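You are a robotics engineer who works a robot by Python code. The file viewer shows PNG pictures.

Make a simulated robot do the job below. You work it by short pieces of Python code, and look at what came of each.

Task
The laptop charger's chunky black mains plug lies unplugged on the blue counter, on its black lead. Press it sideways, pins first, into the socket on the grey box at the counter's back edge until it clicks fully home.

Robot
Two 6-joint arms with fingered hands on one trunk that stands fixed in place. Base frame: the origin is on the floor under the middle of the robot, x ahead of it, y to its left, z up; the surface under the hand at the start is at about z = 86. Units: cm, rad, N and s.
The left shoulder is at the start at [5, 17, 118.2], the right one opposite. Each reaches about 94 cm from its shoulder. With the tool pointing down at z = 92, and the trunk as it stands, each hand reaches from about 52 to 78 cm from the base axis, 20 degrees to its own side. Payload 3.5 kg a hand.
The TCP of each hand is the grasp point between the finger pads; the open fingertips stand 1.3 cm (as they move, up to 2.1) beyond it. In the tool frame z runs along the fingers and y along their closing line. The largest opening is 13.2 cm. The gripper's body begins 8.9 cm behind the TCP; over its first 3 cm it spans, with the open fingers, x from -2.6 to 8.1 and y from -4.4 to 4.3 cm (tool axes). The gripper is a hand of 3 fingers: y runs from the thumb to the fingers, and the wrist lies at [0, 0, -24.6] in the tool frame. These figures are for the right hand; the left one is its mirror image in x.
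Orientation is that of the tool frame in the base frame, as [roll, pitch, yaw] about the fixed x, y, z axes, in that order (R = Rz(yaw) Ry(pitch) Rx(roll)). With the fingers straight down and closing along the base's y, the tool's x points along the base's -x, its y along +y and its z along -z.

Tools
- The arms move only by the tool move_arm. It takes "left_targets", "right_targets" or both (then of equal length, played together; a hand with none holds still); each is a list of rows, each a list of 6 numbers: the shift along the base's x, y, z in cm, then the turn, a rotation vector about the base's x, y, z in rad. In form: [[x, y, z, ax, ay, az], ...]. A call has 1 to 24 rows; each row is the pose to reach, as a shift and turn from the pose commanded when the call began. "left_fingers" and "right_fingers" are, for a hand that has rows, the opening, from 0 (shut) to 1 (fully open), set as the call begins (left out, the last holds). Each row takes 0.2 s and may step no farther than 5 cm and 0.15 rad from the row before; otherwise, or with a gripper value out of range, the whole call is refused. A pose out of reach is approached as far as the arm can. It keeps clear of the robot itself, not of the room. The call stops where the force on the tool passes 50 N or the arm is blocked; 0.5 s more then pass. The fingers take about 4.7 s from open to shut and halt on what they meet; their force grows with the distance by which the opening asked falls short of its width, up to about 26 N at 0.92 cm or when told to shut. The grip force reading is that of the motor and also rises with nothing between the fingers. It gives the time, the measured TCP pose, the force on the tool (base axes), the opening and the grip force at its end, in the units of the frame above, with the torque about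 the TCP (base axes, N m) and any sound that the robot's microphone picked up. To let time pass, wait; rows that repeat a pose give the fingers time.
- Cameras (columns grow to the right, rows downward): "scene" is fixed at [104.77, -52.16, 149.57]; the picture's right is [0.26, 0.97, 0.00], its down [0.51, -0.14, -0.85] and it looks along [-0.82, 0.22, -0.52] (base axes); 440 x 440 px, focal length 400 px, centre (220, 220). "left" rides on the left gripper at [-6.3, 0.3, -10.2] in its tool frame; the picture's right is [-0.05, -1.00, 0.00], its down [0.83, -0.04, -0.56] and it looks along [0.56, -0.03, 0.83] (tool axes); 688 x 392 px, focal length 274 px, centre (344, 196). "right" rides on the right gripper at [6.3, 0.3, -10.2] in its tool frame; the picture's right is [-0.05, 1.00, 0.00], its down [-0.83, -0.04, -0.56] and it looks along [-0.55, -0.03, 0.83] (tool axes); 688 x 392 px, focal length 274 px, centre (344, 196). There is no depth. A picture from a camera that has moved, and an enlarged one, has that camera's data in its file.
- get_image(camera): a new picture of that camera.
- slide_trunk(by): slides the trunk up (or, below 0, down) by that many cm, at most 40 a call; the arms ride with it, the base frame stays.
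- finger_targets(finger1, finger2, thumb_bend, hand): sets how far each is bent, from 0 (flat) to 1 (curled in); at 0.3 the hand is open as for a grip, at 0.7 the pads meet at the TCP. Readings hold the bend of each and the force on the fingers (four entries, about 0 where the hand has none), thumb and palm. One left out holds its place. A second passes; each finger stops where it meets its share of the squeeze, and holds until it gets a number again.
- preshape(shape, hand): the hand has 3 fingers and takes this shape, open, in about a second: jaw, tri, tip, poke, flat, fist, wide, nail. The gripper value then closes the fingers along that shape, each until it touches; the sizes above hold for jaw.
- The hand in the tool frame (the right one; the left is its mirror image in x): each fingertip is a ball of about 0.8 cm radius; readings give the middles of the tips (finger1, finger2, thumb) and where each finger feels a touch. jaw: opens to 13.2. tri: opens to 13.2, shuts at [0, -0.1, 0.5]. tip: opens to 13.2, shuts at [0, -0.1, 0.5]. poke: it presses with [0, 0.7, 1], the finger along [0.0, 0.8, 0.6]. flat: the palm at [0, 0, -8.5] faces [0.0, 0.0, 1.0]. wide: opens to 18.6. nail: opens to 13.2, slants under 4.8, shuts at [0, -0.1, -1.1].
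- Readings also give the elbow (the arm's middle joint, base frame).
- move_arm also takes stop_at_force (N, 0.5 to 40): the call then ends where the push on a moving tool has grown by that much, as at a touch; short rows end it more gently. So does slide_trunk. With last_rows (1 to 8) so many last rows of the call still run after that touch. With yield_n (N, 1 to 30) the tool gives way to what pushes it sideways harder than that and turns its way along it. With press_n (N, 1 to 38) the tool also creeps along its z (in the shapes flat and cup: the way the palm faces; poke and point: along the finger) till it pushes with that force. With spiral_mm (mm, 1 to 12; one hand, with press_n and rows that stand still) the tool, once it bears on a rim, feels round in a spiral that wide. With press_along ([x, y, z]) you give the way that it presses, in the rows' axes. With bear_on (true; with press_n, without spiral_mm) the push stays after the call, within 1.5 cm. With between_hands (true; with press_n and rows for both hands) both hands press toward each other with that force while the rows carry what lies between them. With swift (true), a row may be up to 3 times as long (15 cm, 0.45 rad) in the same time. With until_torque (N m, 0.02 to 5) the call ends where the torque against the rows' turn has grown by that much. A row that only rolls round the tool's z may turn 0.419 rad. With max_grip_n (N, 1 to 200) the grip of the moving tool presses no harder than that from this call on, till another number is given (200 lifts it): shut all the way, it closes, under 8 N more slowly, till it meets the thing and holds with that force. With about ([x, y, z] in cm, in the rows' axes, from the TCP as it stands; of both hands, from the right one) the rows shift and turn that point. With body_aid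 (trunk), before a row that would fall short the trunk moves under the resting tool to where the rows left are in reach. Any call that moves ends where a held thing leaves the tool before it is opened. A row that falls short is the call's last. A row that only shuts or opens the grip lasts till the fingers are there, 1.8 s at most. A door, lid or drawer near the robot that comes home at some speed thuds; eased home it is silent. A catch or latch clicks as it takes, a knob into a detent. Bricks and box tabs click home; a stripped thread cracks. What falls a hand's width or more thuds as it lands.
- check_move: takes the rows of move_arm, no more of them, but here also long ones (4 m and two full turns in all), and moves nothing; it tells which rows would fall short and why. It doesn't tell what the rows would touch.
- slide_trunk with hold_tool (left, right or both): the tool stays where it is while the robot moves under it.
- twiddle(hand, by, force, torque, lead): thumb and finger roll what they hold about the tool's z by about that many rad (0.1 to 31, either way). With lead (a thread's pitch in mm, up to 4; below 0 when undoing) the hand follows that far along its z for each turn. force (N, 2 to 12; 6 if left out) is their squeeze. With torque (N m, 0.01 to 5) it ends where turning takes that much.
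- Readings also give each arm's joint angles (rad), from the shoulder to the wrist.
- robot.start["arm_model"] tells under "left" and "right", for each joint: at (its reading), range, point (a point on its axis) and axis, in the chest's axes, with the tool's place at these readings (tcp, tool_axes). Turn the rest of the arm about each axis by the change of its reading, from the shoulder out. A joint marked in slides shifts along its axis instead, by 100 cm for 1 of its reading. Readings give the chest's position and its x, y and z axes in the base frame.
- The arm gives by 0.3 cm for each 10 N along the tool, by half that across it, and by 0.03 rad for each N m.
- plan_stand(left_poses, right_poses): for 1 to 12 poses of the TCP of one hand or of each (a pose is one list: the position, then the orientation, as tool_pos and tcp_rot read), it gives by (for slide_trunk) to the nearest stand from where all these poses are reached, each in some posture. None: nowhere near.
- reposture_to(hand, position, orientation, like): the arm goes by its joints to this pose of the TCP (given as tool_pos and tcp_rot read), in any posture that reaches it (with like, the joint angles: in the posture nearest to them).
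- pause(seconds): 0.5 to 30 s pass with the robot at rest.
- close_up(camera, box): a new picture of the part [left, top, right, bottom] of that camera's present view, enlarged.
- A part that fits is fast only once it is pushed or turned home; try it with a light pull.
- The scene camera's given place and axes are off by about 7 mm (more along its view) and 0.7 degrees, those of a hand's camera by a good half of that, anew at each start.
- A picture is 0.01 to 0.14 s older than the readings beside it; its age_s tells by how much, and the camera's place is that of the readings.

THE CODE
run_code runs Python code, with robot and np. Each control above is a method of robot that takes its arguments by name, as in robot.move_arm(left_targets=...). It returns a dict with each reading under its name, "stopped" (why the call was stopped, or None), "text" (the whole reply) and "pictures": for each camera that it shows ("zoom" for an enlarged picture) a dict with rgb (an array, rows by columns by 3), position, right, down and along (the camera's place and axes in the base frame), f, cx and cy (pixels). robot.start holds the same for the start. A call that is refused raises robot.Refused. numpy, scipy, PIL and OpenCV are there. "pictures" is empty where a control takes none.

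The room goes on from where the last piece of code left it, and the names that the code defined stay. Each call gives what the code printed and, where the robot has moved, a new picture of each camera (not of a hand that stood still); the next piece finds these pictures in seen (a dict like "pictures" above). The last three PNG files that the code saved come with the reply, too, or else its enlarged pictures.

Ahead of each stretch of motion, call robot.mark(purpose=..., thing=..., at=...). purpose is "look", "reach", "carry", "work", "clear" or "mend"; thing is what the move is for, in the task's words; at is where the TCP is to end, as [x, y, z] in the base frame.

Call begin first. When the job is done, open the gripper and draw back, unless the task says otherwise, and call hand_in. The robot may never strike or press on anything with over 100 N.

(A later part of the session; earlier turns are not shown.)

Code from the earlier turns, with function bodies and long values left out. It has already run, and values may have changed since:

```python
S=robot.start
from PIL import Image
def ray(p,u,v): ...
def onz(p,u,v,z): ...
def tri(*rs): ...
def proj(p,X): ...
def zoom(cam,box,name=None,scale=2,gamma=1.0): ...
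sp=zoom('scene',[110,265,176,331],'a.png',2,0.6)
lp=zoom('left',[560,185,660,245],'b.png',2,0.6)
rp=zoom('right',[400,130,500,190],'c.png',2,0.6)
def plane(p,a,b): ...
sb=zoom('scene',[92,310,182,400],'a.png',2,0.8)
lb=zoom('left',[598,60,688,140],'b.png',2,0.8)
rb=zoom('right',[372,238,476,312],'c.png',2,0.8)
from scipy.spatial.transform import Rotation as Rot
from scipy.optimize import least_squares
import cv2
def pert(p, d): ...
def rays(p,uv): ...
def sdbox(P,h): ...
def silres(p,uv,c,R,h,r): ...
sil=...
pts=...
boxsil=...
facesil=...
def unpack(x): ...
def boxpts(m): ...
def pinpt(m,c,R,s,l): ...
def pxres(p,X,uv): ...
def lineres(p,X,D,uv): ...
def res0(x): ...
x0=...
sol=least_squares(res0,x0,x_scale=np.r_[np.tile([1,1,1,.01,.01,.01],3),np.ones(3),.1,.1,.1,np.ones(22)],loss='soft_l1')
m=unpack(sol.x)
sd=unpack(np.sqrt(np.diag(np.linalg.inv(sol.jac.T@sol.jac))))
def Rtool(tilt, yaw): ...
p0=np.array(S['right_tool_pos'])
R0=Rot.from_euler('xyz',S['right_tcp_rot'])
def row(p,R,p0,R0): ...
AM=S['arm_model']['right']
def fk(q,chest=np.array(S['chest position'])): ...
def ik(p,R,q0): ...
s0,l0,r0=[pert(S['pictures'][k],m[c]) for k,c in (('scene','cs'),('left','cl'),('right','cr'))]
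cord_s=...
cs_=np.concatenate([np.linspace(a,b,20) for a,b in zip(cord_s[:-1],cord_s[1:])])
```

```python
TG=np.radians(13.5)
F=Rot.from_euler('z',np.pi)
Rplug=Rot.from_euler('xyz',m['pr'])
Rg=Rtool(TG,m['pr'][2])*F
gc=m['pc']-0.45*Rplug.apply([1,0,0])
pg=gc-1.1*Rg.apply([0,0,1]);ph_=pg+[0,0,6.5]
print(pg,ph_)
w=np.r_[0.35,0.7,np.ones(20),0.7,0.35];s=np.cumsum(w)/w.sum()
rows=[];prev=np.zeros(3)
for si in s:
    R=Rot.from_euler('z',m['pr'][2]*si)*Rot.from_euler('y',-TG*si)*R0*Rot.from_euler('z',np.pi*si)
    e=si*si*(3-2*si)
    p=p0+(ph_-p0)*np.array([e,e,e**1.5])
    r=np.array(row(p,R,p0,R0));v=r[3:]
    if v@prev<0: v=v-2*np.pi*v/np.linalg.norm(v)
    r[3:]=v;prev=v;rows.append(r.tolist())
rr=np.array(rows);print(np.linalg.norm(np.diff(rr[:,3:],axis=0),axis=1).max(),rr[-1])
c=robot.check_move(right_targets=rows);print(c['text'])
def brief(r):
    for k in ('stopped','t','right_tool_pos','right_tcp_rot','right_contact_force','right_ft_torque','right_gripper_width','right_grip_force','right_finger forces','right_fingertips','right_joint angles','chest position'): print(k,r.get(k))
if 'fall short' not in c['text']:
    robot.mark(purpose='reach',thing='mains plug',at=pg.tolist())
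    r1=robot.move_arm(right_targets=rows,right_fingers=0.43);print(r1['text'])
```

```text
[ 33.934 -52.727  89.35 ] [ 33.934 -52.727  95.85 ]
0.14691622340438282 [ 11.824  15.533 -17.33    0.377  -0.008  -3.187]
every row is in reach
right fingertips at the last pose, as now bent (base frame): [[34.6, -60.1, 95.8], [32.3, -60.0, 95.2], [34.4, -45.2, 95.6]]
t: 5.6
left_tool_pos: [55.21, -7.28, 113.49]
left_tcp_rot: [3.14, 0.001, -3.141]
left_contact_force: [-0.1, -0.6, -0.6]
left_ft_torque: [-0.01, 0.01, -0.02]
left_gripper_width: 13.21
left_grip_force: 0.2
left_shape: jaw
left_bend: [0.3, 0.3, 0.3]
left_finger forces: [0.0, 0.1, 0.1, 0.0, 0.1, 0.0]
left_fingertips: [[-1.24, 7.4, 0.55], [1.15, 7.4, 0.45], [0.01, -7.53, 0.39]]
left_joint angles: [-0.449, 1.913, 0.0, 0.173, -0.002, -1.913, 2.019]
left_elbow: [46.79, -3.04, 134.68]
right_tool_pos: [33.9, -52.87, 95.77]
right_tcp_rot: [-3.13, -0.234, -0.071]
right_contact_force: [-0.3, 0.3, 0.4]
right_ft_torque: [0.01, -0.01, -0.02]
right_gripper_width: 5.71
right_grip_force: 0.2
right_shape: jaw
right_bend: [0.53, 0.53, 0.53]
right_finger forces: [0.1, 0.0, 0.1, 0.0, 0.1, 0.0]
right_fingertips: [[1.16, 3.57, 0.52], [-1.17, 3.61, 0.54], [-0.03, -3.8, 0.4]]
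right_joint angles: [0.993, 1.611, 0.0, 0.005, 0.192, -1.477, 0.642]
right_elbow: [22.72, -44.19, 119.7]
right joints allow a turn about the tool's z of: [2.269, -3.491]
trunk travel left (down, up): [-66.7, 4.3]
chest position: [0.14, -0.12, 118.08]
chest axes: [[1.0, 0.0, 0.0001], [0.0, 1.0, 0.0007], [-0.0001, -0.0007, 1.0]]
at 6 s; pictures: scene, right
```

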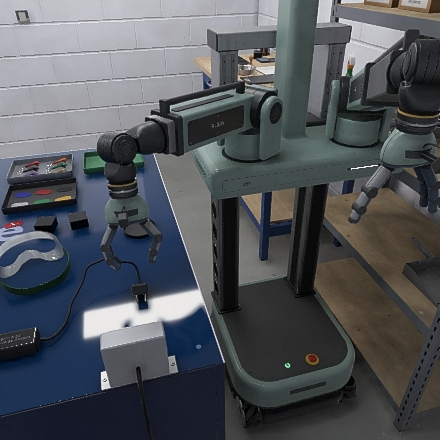

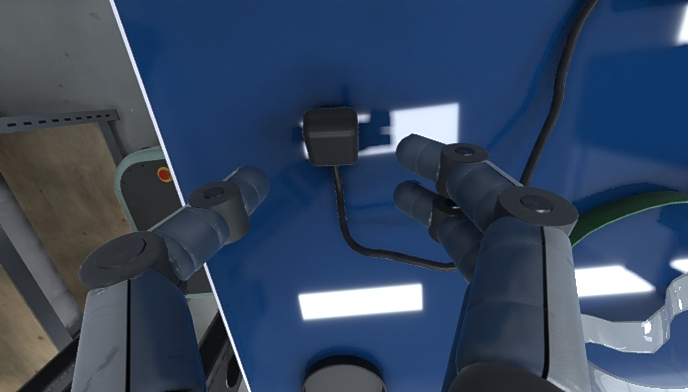

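```python
rp2=zoom('right',[273,100,388,166],'a.png',2,0.6)
rf2=zoom('right',[220,100,440,226],'b.png',2,0.7)
sf2=zoom('scene',[90,225,175,310],'c.png',2,0.7)
def outline(p,c,R,h,r):
    g=np.random.RandomState(0).randn(400,3);g/=np.linalg.norm(g,axis=1)[:,None]
    P=np.concatenate([np.array([a,b,d])*(h-r)+r*g for a in(-1,1) for b in(-1,1) for d in(-1,1)])@R.T+c
    D=P-p['position'];z=D@p['along']
    uv=np.c_[p['cx']+p['f']*(D@p['right'])/z,p['cy']+p['f']*(D@p['down'])/z]
    return cv2.convexHull(uv.astype(np.float32)).reshape(-1,2)
q=pert(rp2,m['cr']);im=rp2['rgb'].copy()
cv2.polylines(im,[outline(q,m['pc'],Rplug.as_matrix(),m['ph'],m['prad']).astype(np.int32)],True,(255,0,0),1)
Image.fromarray(im).save('a.png')
```

```text
at 6 s; pictures: b.png, c.png, a.png
```

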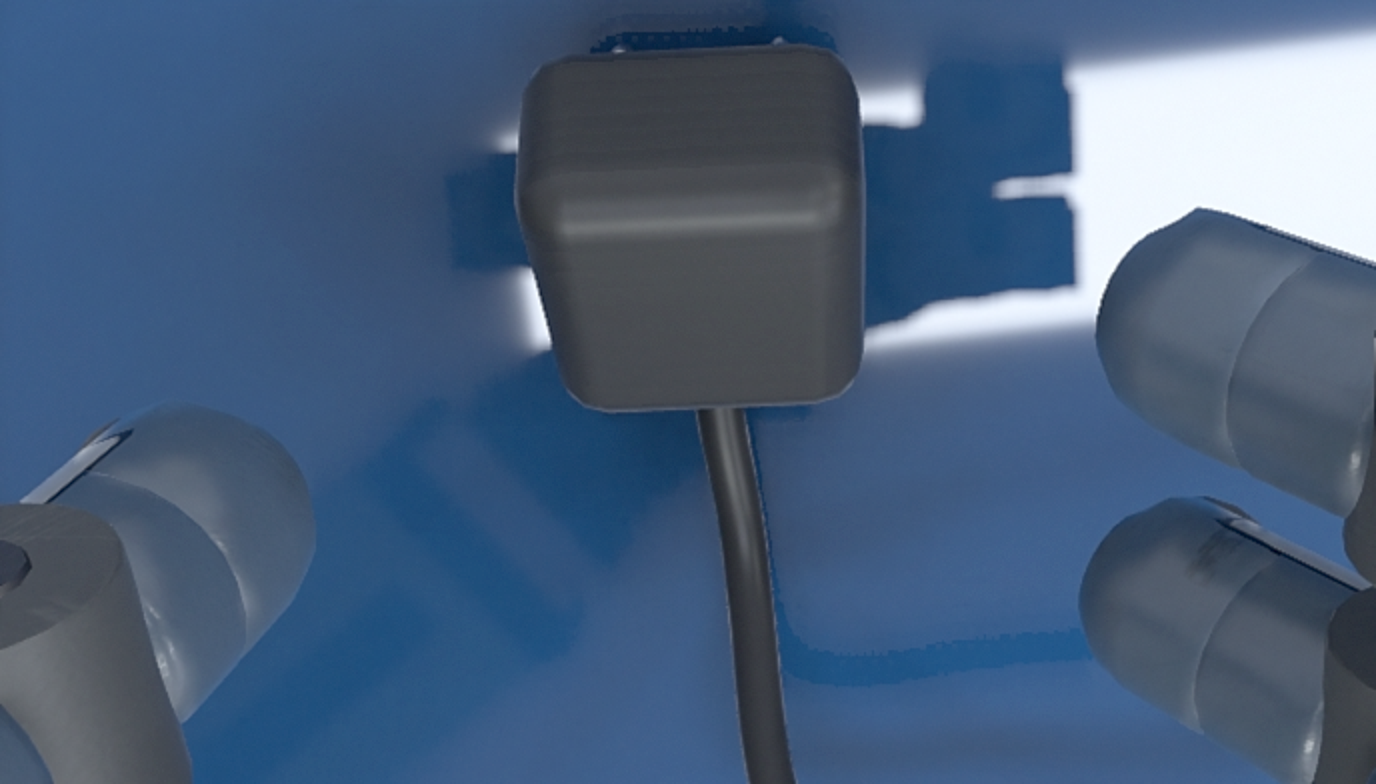

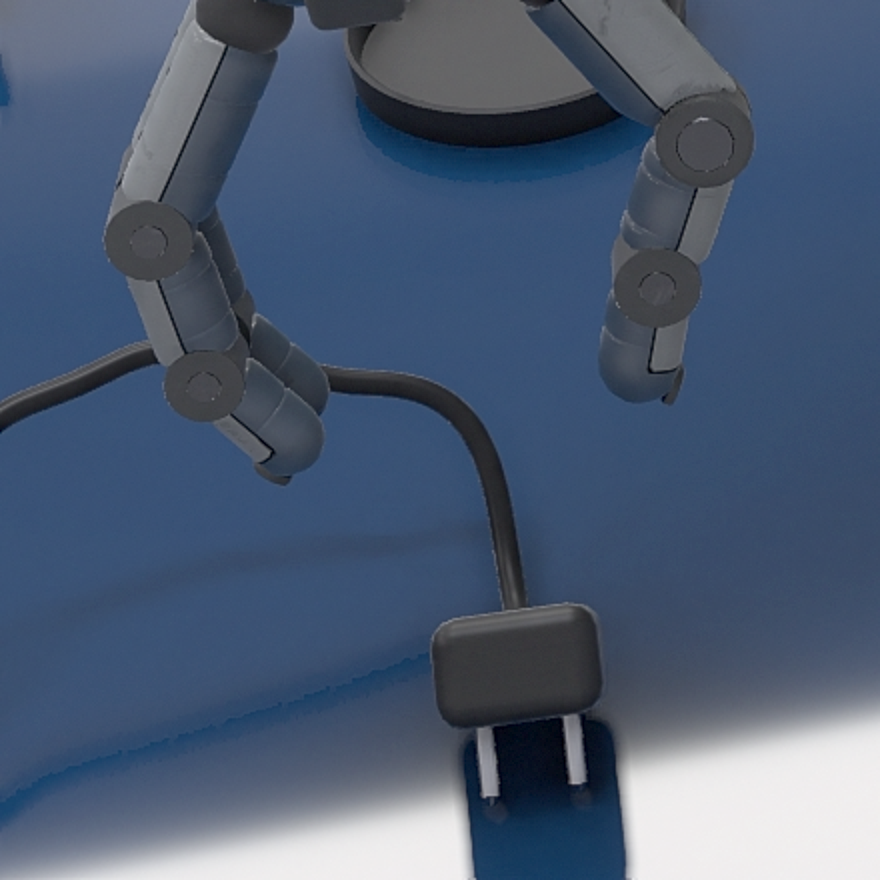

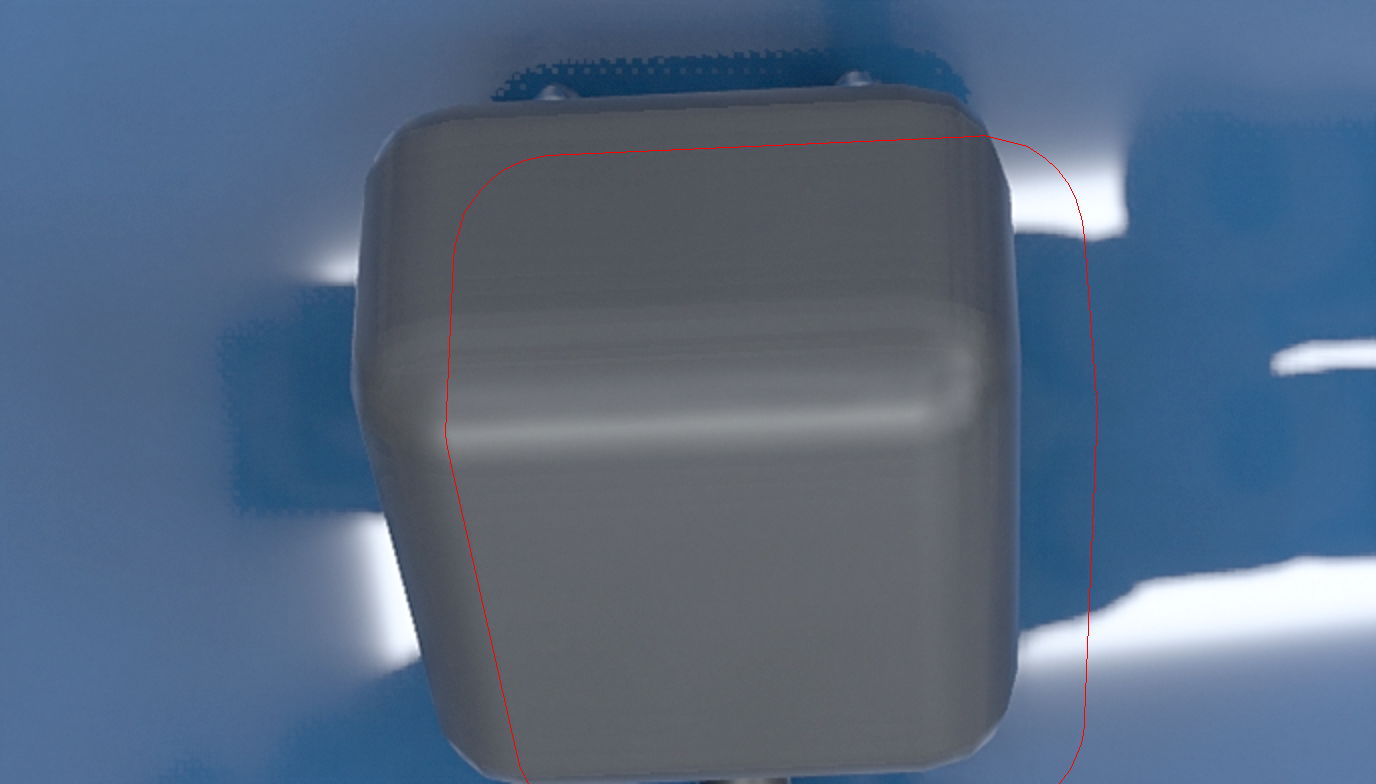

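```python
sil2=[(365,190),(385,145),(410,120),(450,105),(650,95),(800,88),(900,85),(950,95),(985,130),(1009,185),(1017,320),(1020,450),(1017,660),(1006,715),(975,755),(920,770),(700,778),(530,783),(485,775),(447,742),(424,680),(385,520),(352,380),(357,280)]
def tipsW(r):
    return np.array(r['right_tool_pos'])+Rot.from_euler('xyz',r['right_tcp_rot']).apply(np.array(r['right_fingertips']))
T1=tipsW(r1)
tipobs=[(rf2,'cr',T1[2],1,[(315,530),(305,475),(270,430),(200,404),(310,565)]),(rf2,'cr',T1[0],0,[(1097,330),(1105,290),(1130,250),(1105,375),(1135,410)]),(rf2,'cr',T1[1],0,[(1080,620),(1090,575),(1120,530),(1090,660),(1120,690)]),
(sf2,'cs',T1[2],1,[(599,365),(606,390),(630,403)]),(sf2,'cs',T1[0],0,[(324,440),(318,462),(298,476)])]
def sph(p,uv,c,r):
    o,d=rays(p,uv);return np.linalg.norm(np.cross(d,c-o),axis=1)-r
def res1(x):
    m=unpack(x);r=list(res0(x[:46]));rad=x[46:48]
    R=Rot.from_euler('xyz',m['pr']).as_matrix()
    q=pert(rp2,m['cr'])
    r+=list(silres(q,sil2,m['pc'],R,m['ph'],m['prad'])/0.03)
    for s_,uv in((1,(555,84)),(-1,(855,70))):
        r+=list(sph(q,[uv],pinpt(m,m['pc'],R,s_,x[48]-0.17),0.17)/0.03)
    for p,k,c,i,uv in tipobs: r+=list(sph(pert(p,m[k]),uv,c,rad[i])/0.09)
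    r+=list((rad-[0.8,0.88])/0.04)
    return np.array(r)
sol1=least_squares(res1,np.r_[sol.x,0.8,0.88,1.9],x_scale='jac',loss='soft_l1')
m=unpack(sol1.x);sd=unpack(np.sqrt(np.diag(np.linalg.inv(sol1.jac.T@sol1.jac))))
for k in m: print(k,np.round(m[k],3),np.round(sd[k],3))
print(sol1.x[46:],np.sqrt(np.mean(sol1.fun**2)),np.abs(sol1.fun).max());print(boxpts(m)[0]);print(sol1.fun[-50:])
```

```text
cs [ 0.305 -0.088 -0.718 -0.016 -0.004  0.012] [0.271 0.247 0.351 0.003 0.003 0.003]
cl [ 0.069 -0.021 -0.479  0.001  0.002  0.004] [0.189 0.182 0.288 0.003 0.004 0.003]
cr [ 0.32  -0.191  0.163 -0.009  0.012  0.   ] [0.066 0.073 0.118 0.003 0.002 0.003]
pc [ 34.715 -52.546  88.051] [0.033 0.033 0.083]
pr [ 0.001  0.84  -0.069] [0.01  0.008 0.01 ]
ph [1.183 1.77  1.982] [0.013 0.013 0.018]
prad 0.592 0.031
poff -0.026 0.032
plen 1.572 0.025
bc [ 55.257 -54.919  86.032] [0.096 0.082 0.112]
byaw 0.003 0.004
plx 1.91 0.019
ply 6.94 0.028
sy 6.293 0.031
sz 0.361 0.042
bh [1.964 5.477 5.175] [0.043 0.031 0.038]
brad 0.377 0.115
ft 0.873 0.053
fh 4.168 0.047
fz 5.253 0.037
frad 0.28 0.111
[0.817 0.911 1.746] 0.5692477953214767 2.9279346263773114
{'pf+': array([ 53.324, -47.985,  86.032]), 'pb+': array([ 57.145, -47.973,  86.032]), 'pf-': array([ 53.369, -61.865,  86.032]), 'pb-': array([ 57.189, -61.853,  86.032]), 's+': array([ 55.236, -48.626,  86.393]), 's-': array([ 55.277, -61.212,  86.393]), 'h+': array([ 52.416, -53.978,  91.285]), 'h-': array([ 52.423, -55.878,  91.285])}
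[-0.425 -0.081 -0.054  0.149  0.022  0.002  0.001 -0.273  0.112 -0.476
  0.165  0.109  0.378  0.259  0.017  0.435 -0.225 -0.457 -0.843 -0.073
  0.283  0.586 -0.027  0.034  0.189  0.057 -0.057  0.342  0.36   0.186
 -0.455  0.457  0.133 -0.188 -0.557  0.441  0.232  0.524 -0.245 -0.638
  0.965  0.755 -0.287  0.594  0.315 -0.517  0.118  0.142  0.421  0.778]
at 6 s; pictures: none, as the robot has not moved
```

```python
def pose(r): return np.array(r['right_tool_pos'],float),Rot.from_euler('xyz',r['right_tcp_rot'])
def lin(r,p,R,n):
    a,A=pose(r);d=np.array(row(p,R,a,A));u=np.arange(1,n+1)/n;e=u*u*(3-2*u)
    return [(d*k).tolist() for k in e]
Rplug=Rot.from_euler('xyz',m['pr'])
gc=m['pc']-0.48*Rplug.apply([1,0,0])
pg=gc-Rg.apply([0,-0.06,0.47]);print(pg)
rows=lin(r1,pg,Rg,7)
print(robot.check_move(right_targets=rows)['text'])
robot.mark(purpose='reach',thing='mains plug',at=pg.tolist())
r2=robot.move_arm(right_targets=rows);brief(r2)
if r2['stopped'] is None and np.linalg.norm(pose(r2)[0]-pg)<0.25:
    r3=robot.move_arm(right_targets=[[0]*6],right_fingers=0.0);print(r3['text'])
```

```text
[ 34.282 -52.577  88.865]
every row is in reach
right fingertips at the last pose, as now bent (base frame): [[35.2, -56.0, 88.9], [32.9, -55.9, 88.3], [34.6, -48.6, 88.7]]
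stopped None
t 7.7
right_tool_pos [34.35, -52.4, 89.01]
right_tcp_rot [3.137, -0.237, -0.066]
right_contact_force [0.4, -0.4, 0.0]
right_ft_torque [0.0, 0.02, 0.04]
right_gripper_width 5.71
right_grip_force 0.0
right_finger forces [0.1, 0.1, 0.0, 0.0, 0.0, 0.1]
right_fingertips [[1.16, 3.57, 0.52], [-1.17, 3.61, 0.54], [-0.03, -3.8, 0.4]]
right_joint angles [0.977, 1.447, 0.0, 0.003, 0.19, -1.295, 0.623]
chest position [0.15, -0.12, 118.08]
t: 9.6
left_tool_pos: [55.21, -7.28, 113.49]
left_tcp_rot: [3.14, 0.001, -3.141]
left_contact_force: [0.1, 0.3, 0.0]
left_mean force: [0.03, 0.0, 0.23]
left_ft_torque: [0.01, -0.01, -0.01]
left_gripper_width: 13.21
left_grip_force: 0.0
left_shape: jaw
left_bend: [0.3, 0.3, 0.3]
left_finger forces: [0.0, 0.0, 0.1, 0.1, 0.0, 0.0]
left_fingertips: [[-1.24, 7.4, 0.55], [1.15, 7.4, 0.45], [0.01, -7.53, 0.39]]
left_joint angles: [-0.449, 1.913, 0.0, 0.173, -0.002, -1.913, 2.019]
left_elbow: [46.79, -3.04, 134.68]
right_tool_pos: [34.35, -52.4, 88.99]
right_tcp_rot: [3.137, -0.237, -0.066]
right_contact_force: [-0.2, 0.6, -0.7]
right_mean force: [0.08, 0.03, 0.11]
right_ft_torque: [0.0, 0.03, 0.01]
right_gripper_width: 3.18
right_grip_force: 26.5
right_shape: jaw
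right_bend: [0.6, 0.6, 0.61]
right_finger forces: [11.9, 11.9, 0.0, 0.0, 23.8, 0.2]
right_fingertips: [[1.19, 2.57, 0.49], [-1.22, 2.53, 0.44], [-0.01, -2.15, 0.39]]
right_touch: [[1.25, 2.02, 0.51], [-1.14, 2.03, 0.48], [0.02, -1.65, 0.4]]
right_joint angles: [0.977, 1.445, 0.0, 0.003, 0.19, -1.295, 0.623]
right_elbow: [22.99, -43.61, 114.15]
right joints allow a turn about the tool's z of: [2.269, -3.491]
trunk travel left (down, up): [-66.7, 4.3]
chest position: [0.15, -0.12, 118.08]
chest axes: [[1.0, 0.0, 0.0001], [0.0, 1.0, 0.0007], [-0.0001, -0.0007, 1.0]]
at 10 s; pictures: scene, right
```

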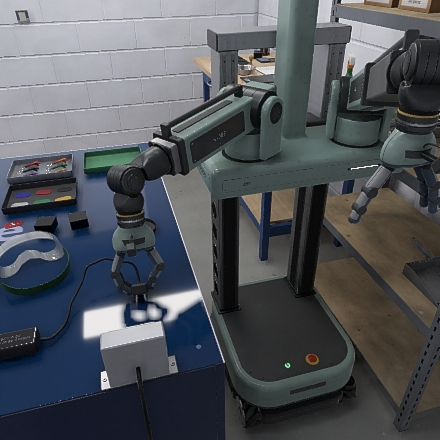

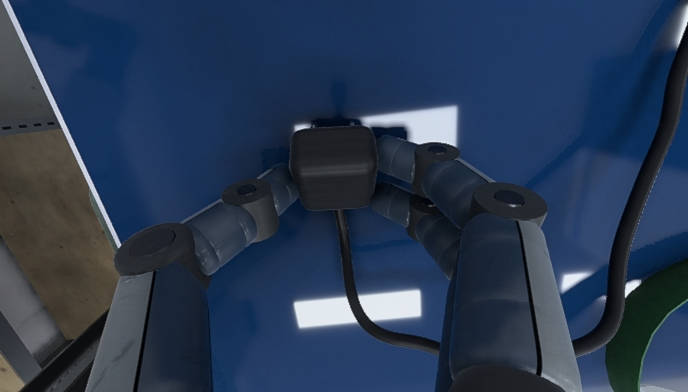

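```python
def drawplug(p,k,c,R,name,extra=None):
    q=pert(p,m[k]);im=p['rgb'].copy()
    cv2.polylines(im,[outline(q,c,R,m['ph'],m['prad']).astype(np.int32)],True,(255,0,0),1)
    for s_ in(1,-1):
        a,b=[tuple(proj(q,pinpt(m,c,R,s_,l)).astype(int).tolist()) for l in(0,m['plen'])];cv2.line(im,a,b,(255,255,0),1)
        cv2.circle(im,tuple(proj(q,boxpts(m)[0]['h+' if s_>0 else 'h-']).astype(int).tolist()),4,(0,255,0),1)
    Image.fromarray(im).save(name)
rp3=zoom('right',[245,112,425,215],None,2,0.6);drawplug(rp3,'cr',m['pc'],Rplug.as_matrix(),'a.png')
sp3=zoom('scene',[110,265,176,331],None,2,0.6);drawplug(sp3,'cs',m['pc'],Rplug.as_matrix(),'b.png')
lp3=zoom('left',[560,185,660,245],None,2,0.6);drawplug(lp3,'cl',m['pc'],Rplug.as_matrix(),'c.png')
a3,A3=pose(r3)
ct=A3.inv().apply(m['pc']-a3);Rt=A3.inv()*Rplug;print(ct,Rt.as_matrix())
print(Rplug.inv().apply(tipsW(r3)-m['pc']))
```

```text
[0.143 0.117 1.001] [[ 0.474  0.003  0.88 ]
 [-0.002 -1.     0.005]
 [ 0.88  -0.004 -0.474]]
[[ 0.041 -2.447  1.176]
 [-1.146 -2.415 -0.922]
 [-0.605  2.269  0.144]]
at 10 s; pictures: a.png, b.png, c.png
```

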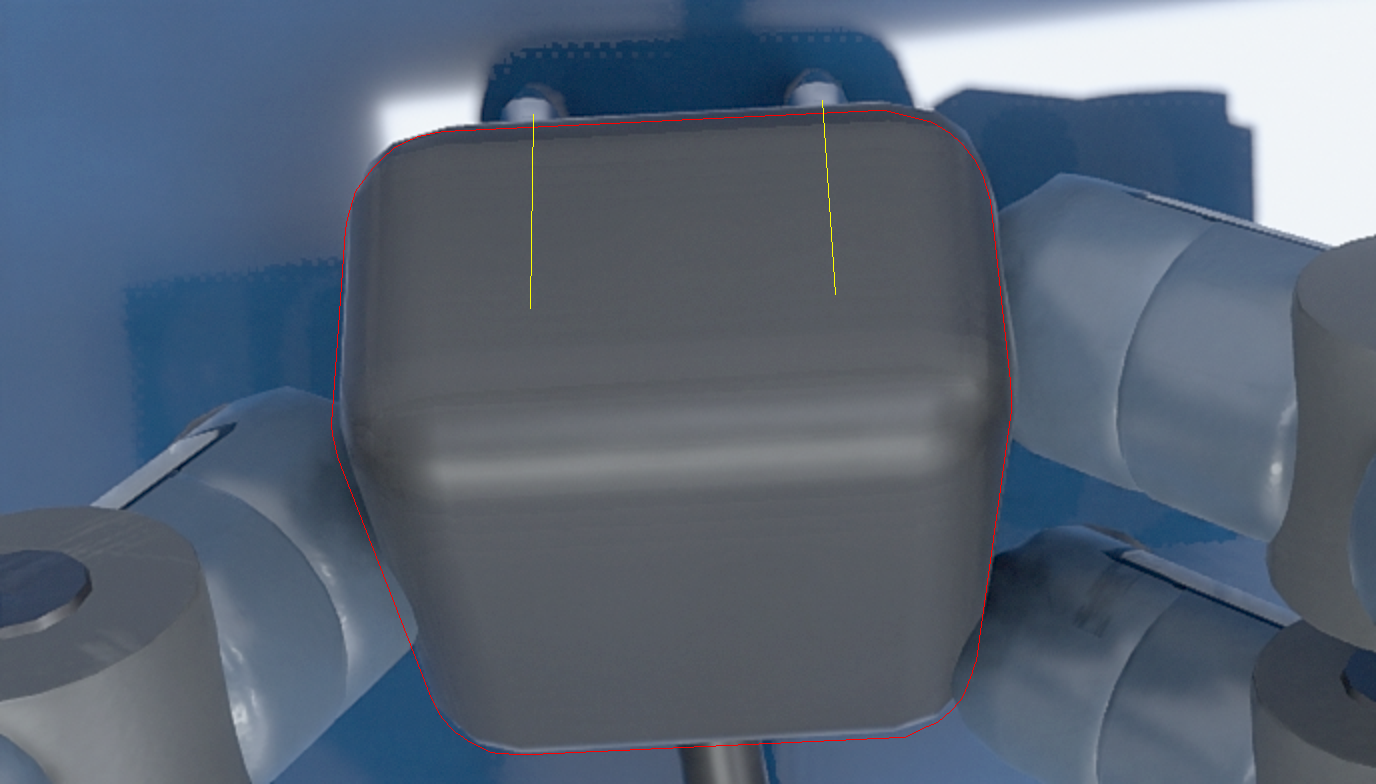

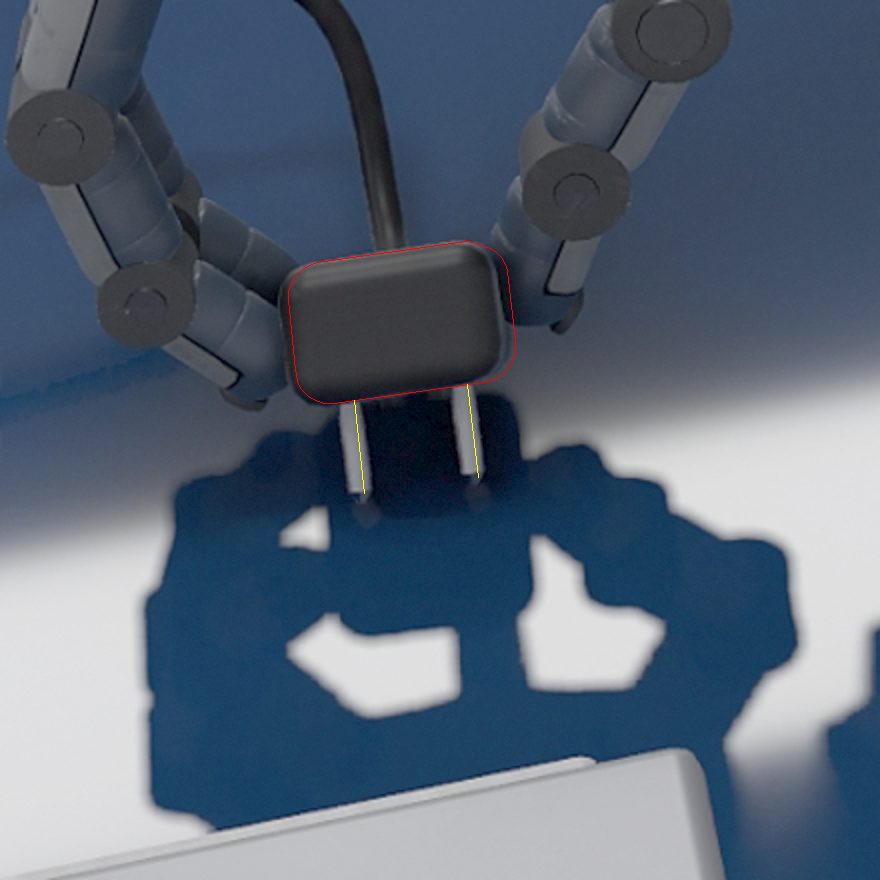

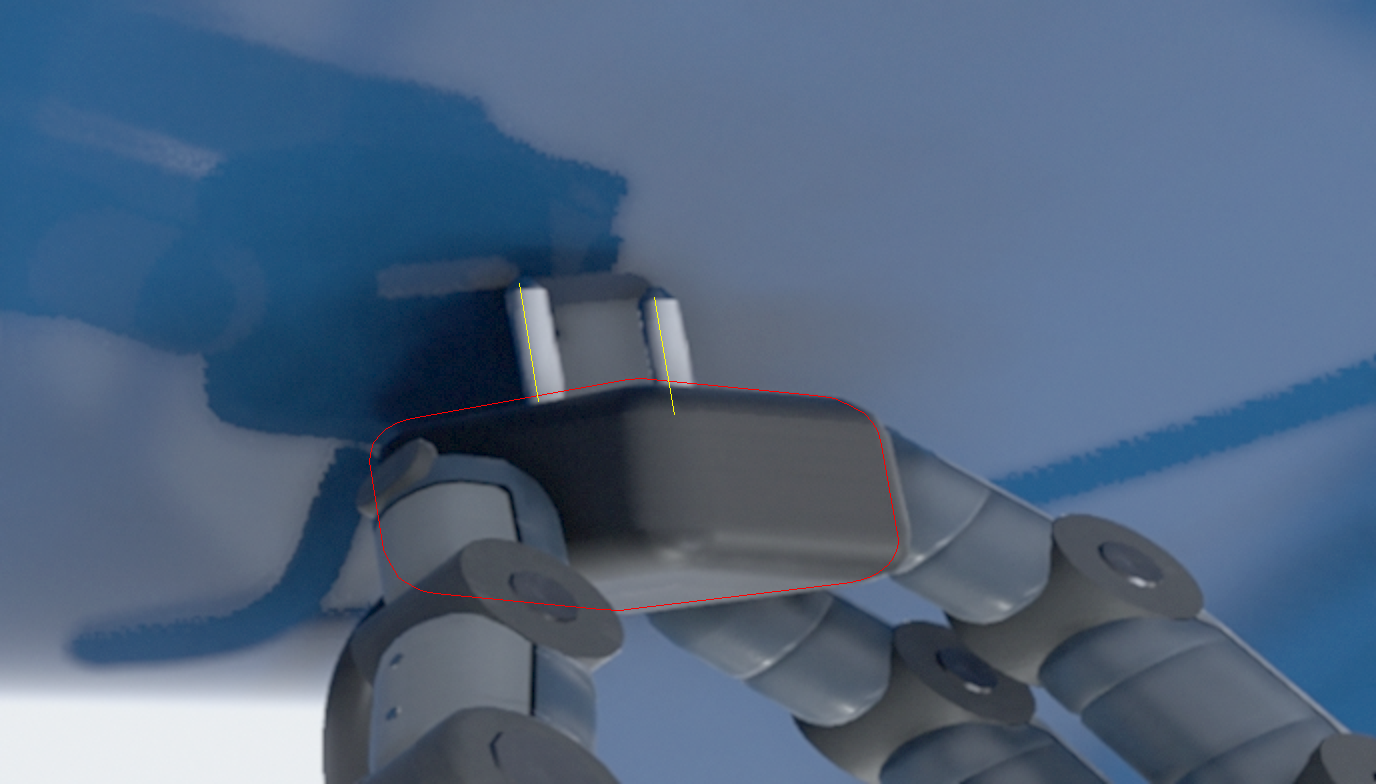

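```python
ct=ct+[0,0.06,0]
sock=(boxpts(m)[0]['h+']+boxpts(m)[0]['h-'])/2
Ri=Rot.from_euler('z',0.0)*Rt.inv()
cpre=sock+[-4.4,0,0.02];ppre=cpre-Ri.apply(ct);print(ppre)
n=16;u=np.arange(1,n+1)/n
ss=lambda v:(lambda w:w*w*(3-2*w))(np.clip(v,0,1))
d=np.array(row(ppre,Ri,a3,A3))
rows=[];q=np.array(r3['right_joint angles'])
for k in u:
    e=ss((k-0.06)/0.94);er=ss((k-0.14)/0.86)
    z=d[2]*ss(k/0.35)+1.0*np.sin(np.pi*k)**2
    rows.append([d[0]*e,d[1]*e,z,*(d[3:]*er)])
    q=ik(a3+rows[-1][:3],Rot.from_rotvec(rows[-1][3:])*A3,q);print(np.array(rows[-1]),q[3].round(4))
c=robot.check_move(right_targets=rows);print(c['text'])
if 'fall short' not in c['text']:
    robot.mark(purpose='carry',thing='mains plug',at=ppre.tolist())
    r4=robot.move_arm(right_targets=rows);brief(r4)
    a4,A4=pose(r4);c4=a4+A4.apply(ct);R4=(A4*Rt).as_matrix();print(c4,(A4*Rt).as_euler('xyz'))
    rp4=zoom('right',[185,50,475,215],None,2,0.7);drawplug(rp4,'cr',c4,R4,'a.png')
    sp4=zoom('scene',[100,285,175,360],None,2,0.6);drawplug(sp4,'cs',c4,R4,'b.png')
    lp4=zoom('left',[568,90,688,170],None,2,0.6);drawplug(lp4,'cl',c4,R4,'c.png')
```

```text
[ 47.071 -54.747  91.653]
[ 0.    -0.     0.262 -0.    -0.     0.   ] 0.003
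[ 0.174 -0.032  0.923 -0.    -0.     0.   ] 0.0035
[ 0.639 -0.118  1.783 -0.    -0.007  0.001] 0.0051
[ 1.349 -0.249  2.635 -0.001 -0.038  0.003] 0.0055
[ 2.261 -0.417  3.269 -0.003 -0.088  0.007] 0.0051
[ 3.328 -0.614  3.517 -0.005 -0.154  0.012] 0.0043
[ 4.507 -0.832  3.625 -0.008 -0.232  0.018] 0.0036
[ 5.752 -1.061  3.663 -0.011 -0.318  0.025] 0.0034
[ 7.019 -1.295  3.625 -0.014 -0.409  0.032] 0.0044
[ 8.263 -1.525  3.517 -0.018 -0.5    0.039] 0.0067
[ 9.438 -1.741  3.354 -0.021 -0.587  0.045] 0.0106
[10.5   -1.937  3.163 -0.023 -0.668  0.052] 0.0157
[11.404 -2.104  2.972 -0.026 -0.737  0.057] 0.0214
[12.106 -2.234  2.81  -0.028 -0.791  0.061] 0.0267
[12.56  -2.317  2.701 -0.029 -0.827  0.064] 0.0306
[12.721 -2.347  2.663 -0.029 -0.839  0.065] 0.032
every row is in reach
right fingertips at the last pose, as now bent (base frame): [[47.9, -57.2, 92.6], [46.8, -57.2, 90.5], [47.2, -52.5, 91.6]]
stopped None
t 13.6
right_tool_pos [47.06, -54.72, 91.52]
right_tcp_rot [3.135, -1.079, -0.001]
right_contact_force [0.8, 0.0, -1.1]
right_ft_torque [0.02, 0.06, -0.03]
right_gripper_width 3.18
right_grip_force 26.5
right_finger forces [11.9, 12.0, 0.0, 0.1, 24.1, 0.0]
right_fingertips [[1.19, 2.57, 0.49], [-1.22, 2.53, 0.44], [-0.01, -2.15, 0.39]]
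right_joint angles [1.075, 1.236, 0.0, 0.031, 1.192, -0.977, -0.094]
chest position [0.15, -0.13, 118.08]
[ 48.009 -54.905  91.174] [ 0.002 -0.002 -0.005]
at 14 s; pictures: scene, right, a.png, b.png, c.png
```

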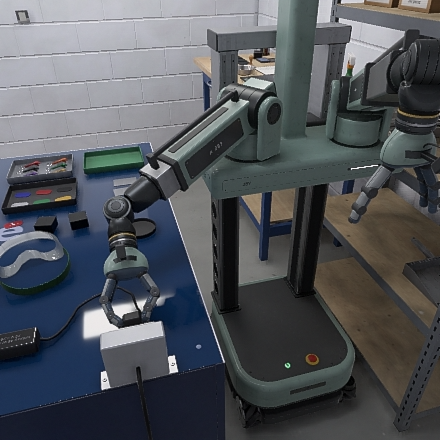

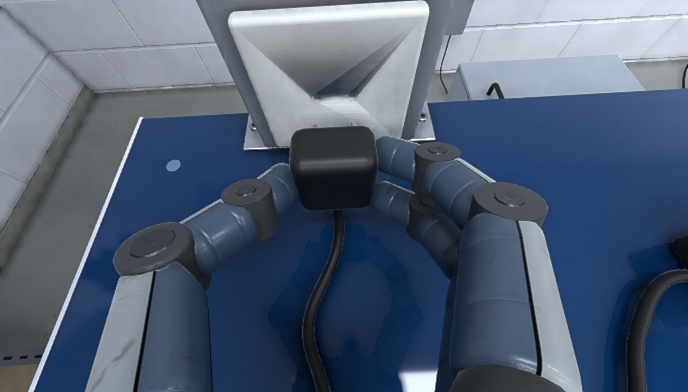

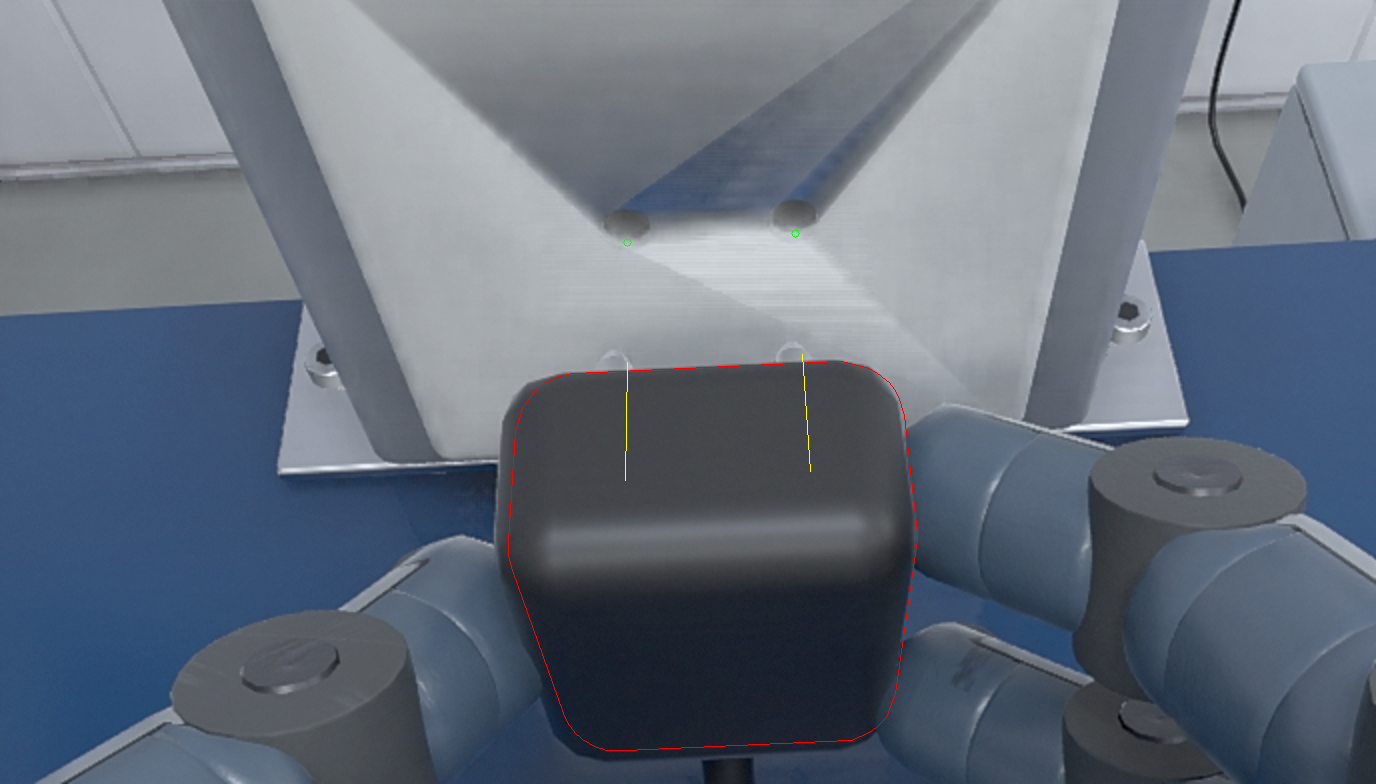

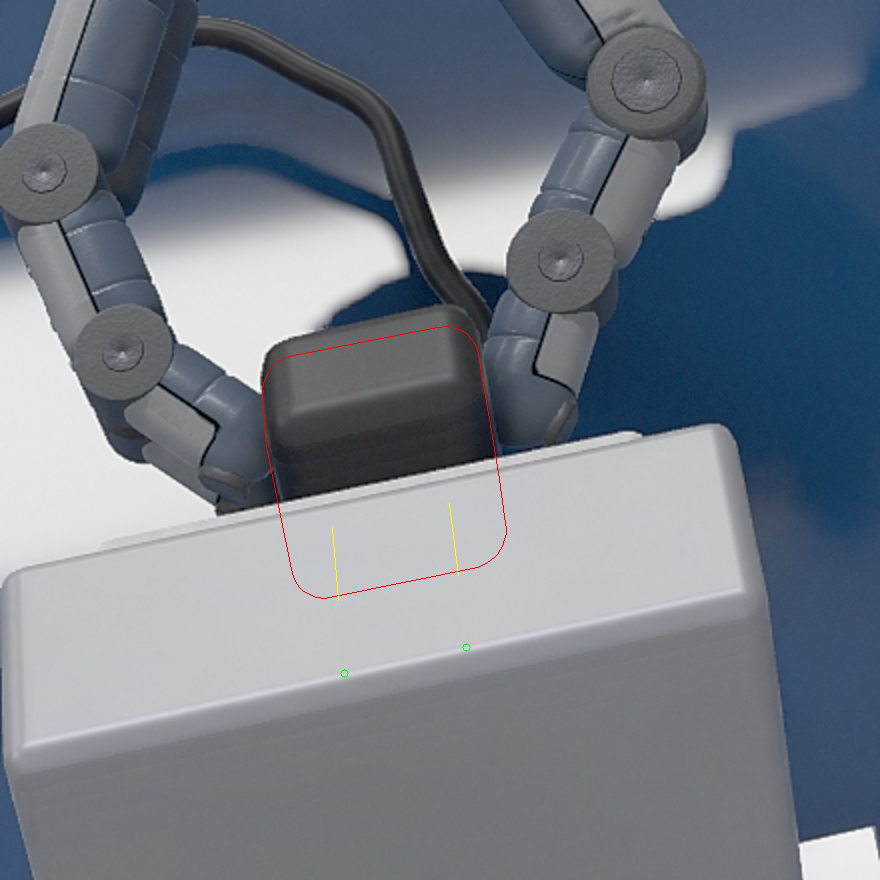

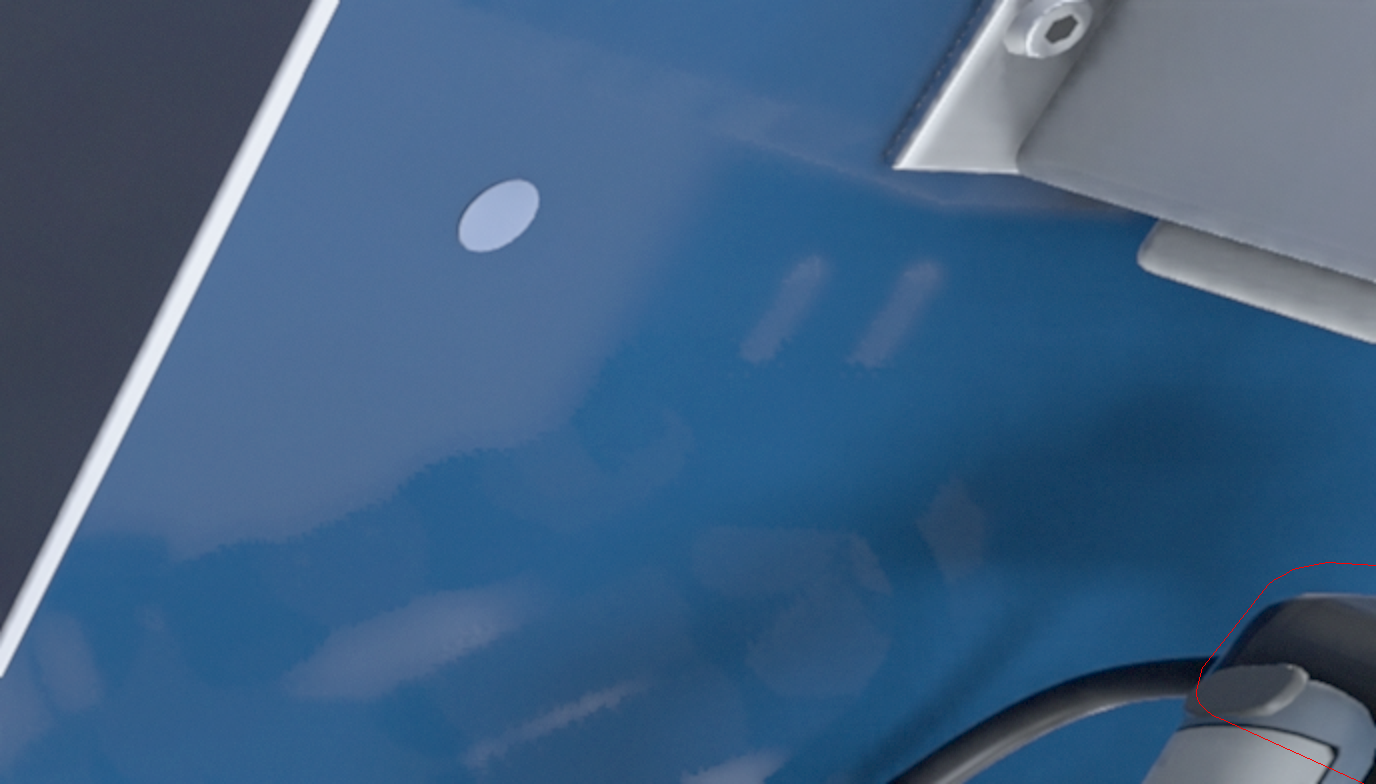

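```python
for r_,p in ((S,rp),(r1,rp2),(r3,rp3),(r4,rp4),(r4,seen['right'])):
    a,A=pose(r_);print(A.inv().apply(np.array(p['position'])-a),A.inv().apply(p['along']),A.inv().apply(p['right']),p['f'],p['cx'],p['cy'])
g=robot.get_image(camera='right');print(g['text'])
rb4=zoom('right',[190,0,490,171],'a.png',2,0.9)
rq4=zoom('right',[275,80,390,146],'b.png',2,0.9)
rr4=zoom('right',[245,112,425,215],'c.png',2,0.6)
```

```text
[  6.4     0.392 -10.119] [-0.555 -0.029  0.832] [-0.052  0.999 -0.   ] 3577.6 -697.0 862.4
[  6.151   0.307 -10.329] [-0.552 -0.026  0.833] [-0.051  0.999 -0.003] 3252.4 848.4 1140.4
[  6.142   0.36  -10.099] [-0.553 -0.027  0.833] [-0.053  0.999 -0.003] 2084.0 756.6 639.4
[  6.286   0.345 -10.478] [-0.555 -0.027  0.832] [-0.051  0.999 -0.001] 1299.2 754.4 693.2
[  6.286   0.345 -10.478] [-0.555 -0.027  0.832] [-0.051  0.999 -0.001] 273.8 344.0 196.0
taken
at 14 s; pictures: a.png, b.png, c.png
```

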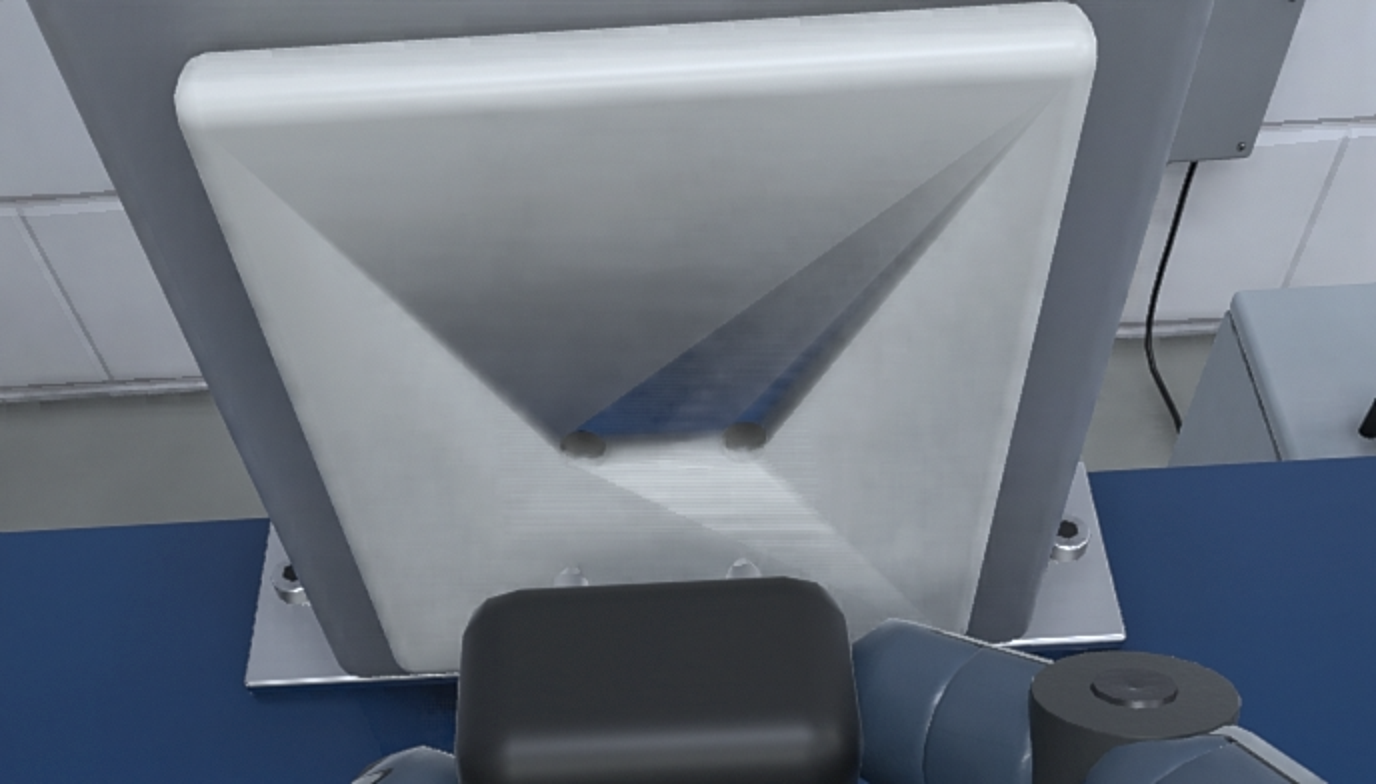

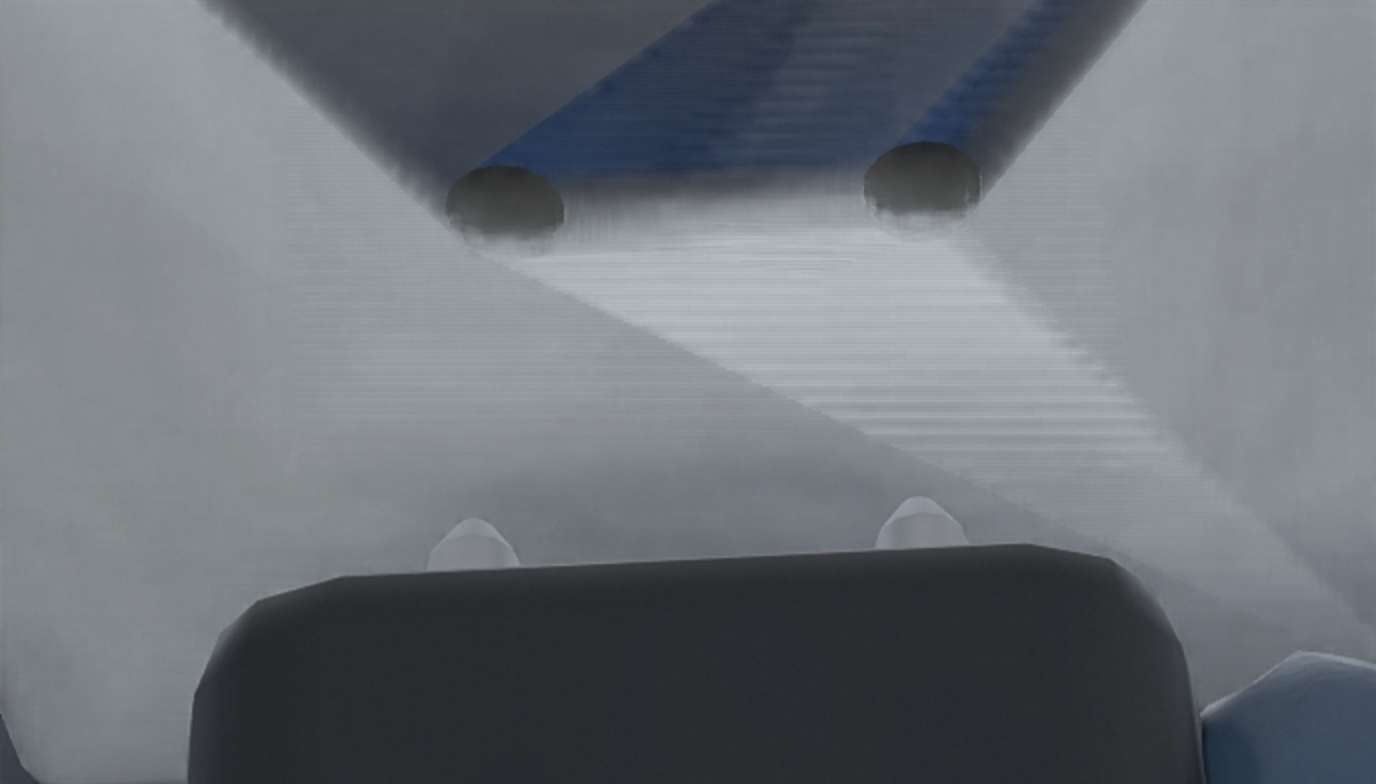

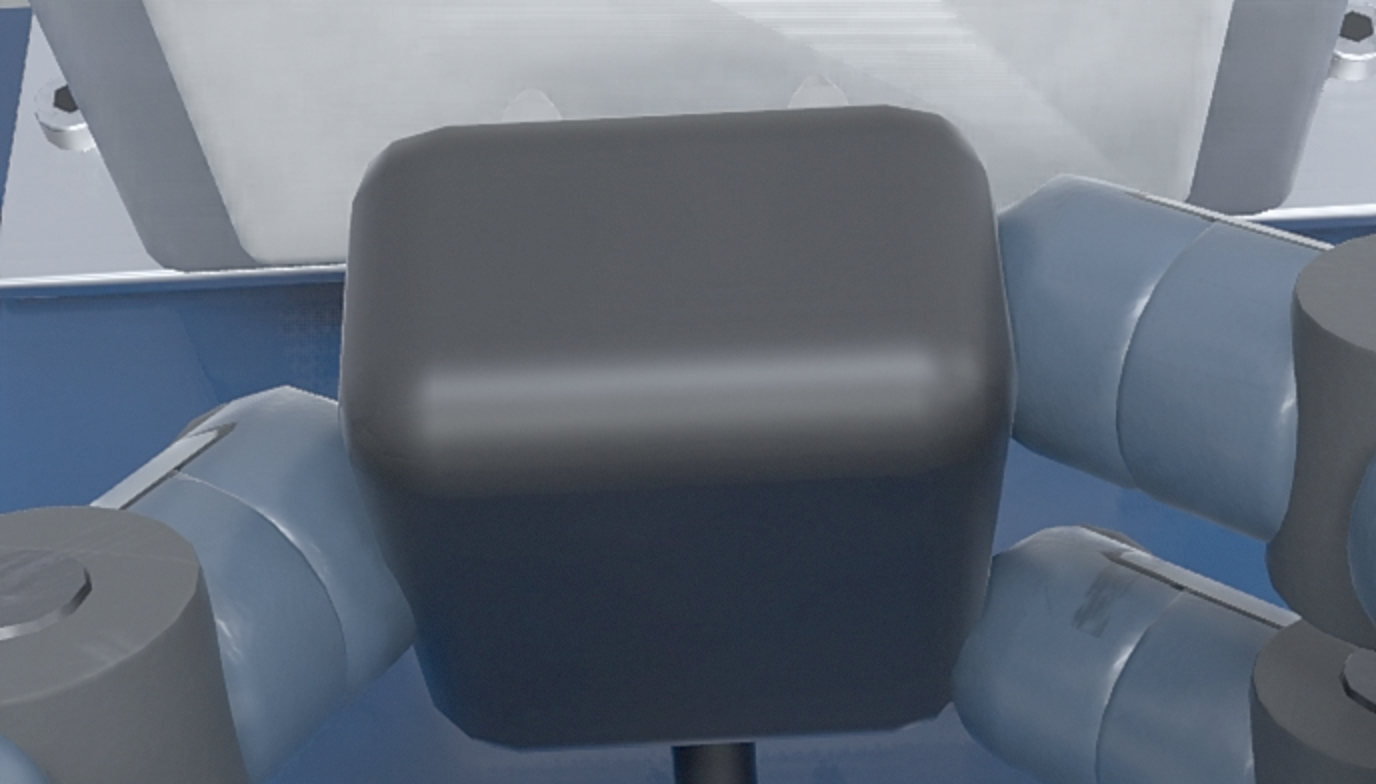

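```python
sq4=zoom('scene',[100,285,175,360],'a.png',2,0.6)
lq4=zoom('left',[573,100,688,166],'b.png',2,0.6)
lr4=zoom('left',[573,135,688,201],'c.png',2,0.6)
for p in (lp,lp3,lp4,lq4,lr4): print(p['position'],p['along'],p['right'],p['f'],p['cx'],p['cy'])
```

```text
[ 61.56  -6.95 123.59] [-0.552 -0.027 -0.833] [ 0.051 -0.999 -0.001] 3577.6 -2787.8 143.8
[ 61.57  -6.94 123.62] [-0.552 -0.027 -0.833] [ 0.051 -0.999 -0.002] 3577.6 -2787.8 143.8
[ 61.57  -6.95 123.62] [-0.552 -0.027 -0.833] [ 0.051 -0.999 -0.002] 2683.2 -1995.2 1038.8
[ 61.57  -6.95 123.62] [-0.552 -0.027 -0.833] [ 0.051 -0.999 -0.002] 3252.4 -2710.4 1140.4
[ 61.57  -6.95 123.62] [-0.552 -0.027 -0.833] [ 0.051 -0.999 -0.002] 3252.4 -2710.4 724.6
at 14 s; pictures: a.png, b.png, c.png
```

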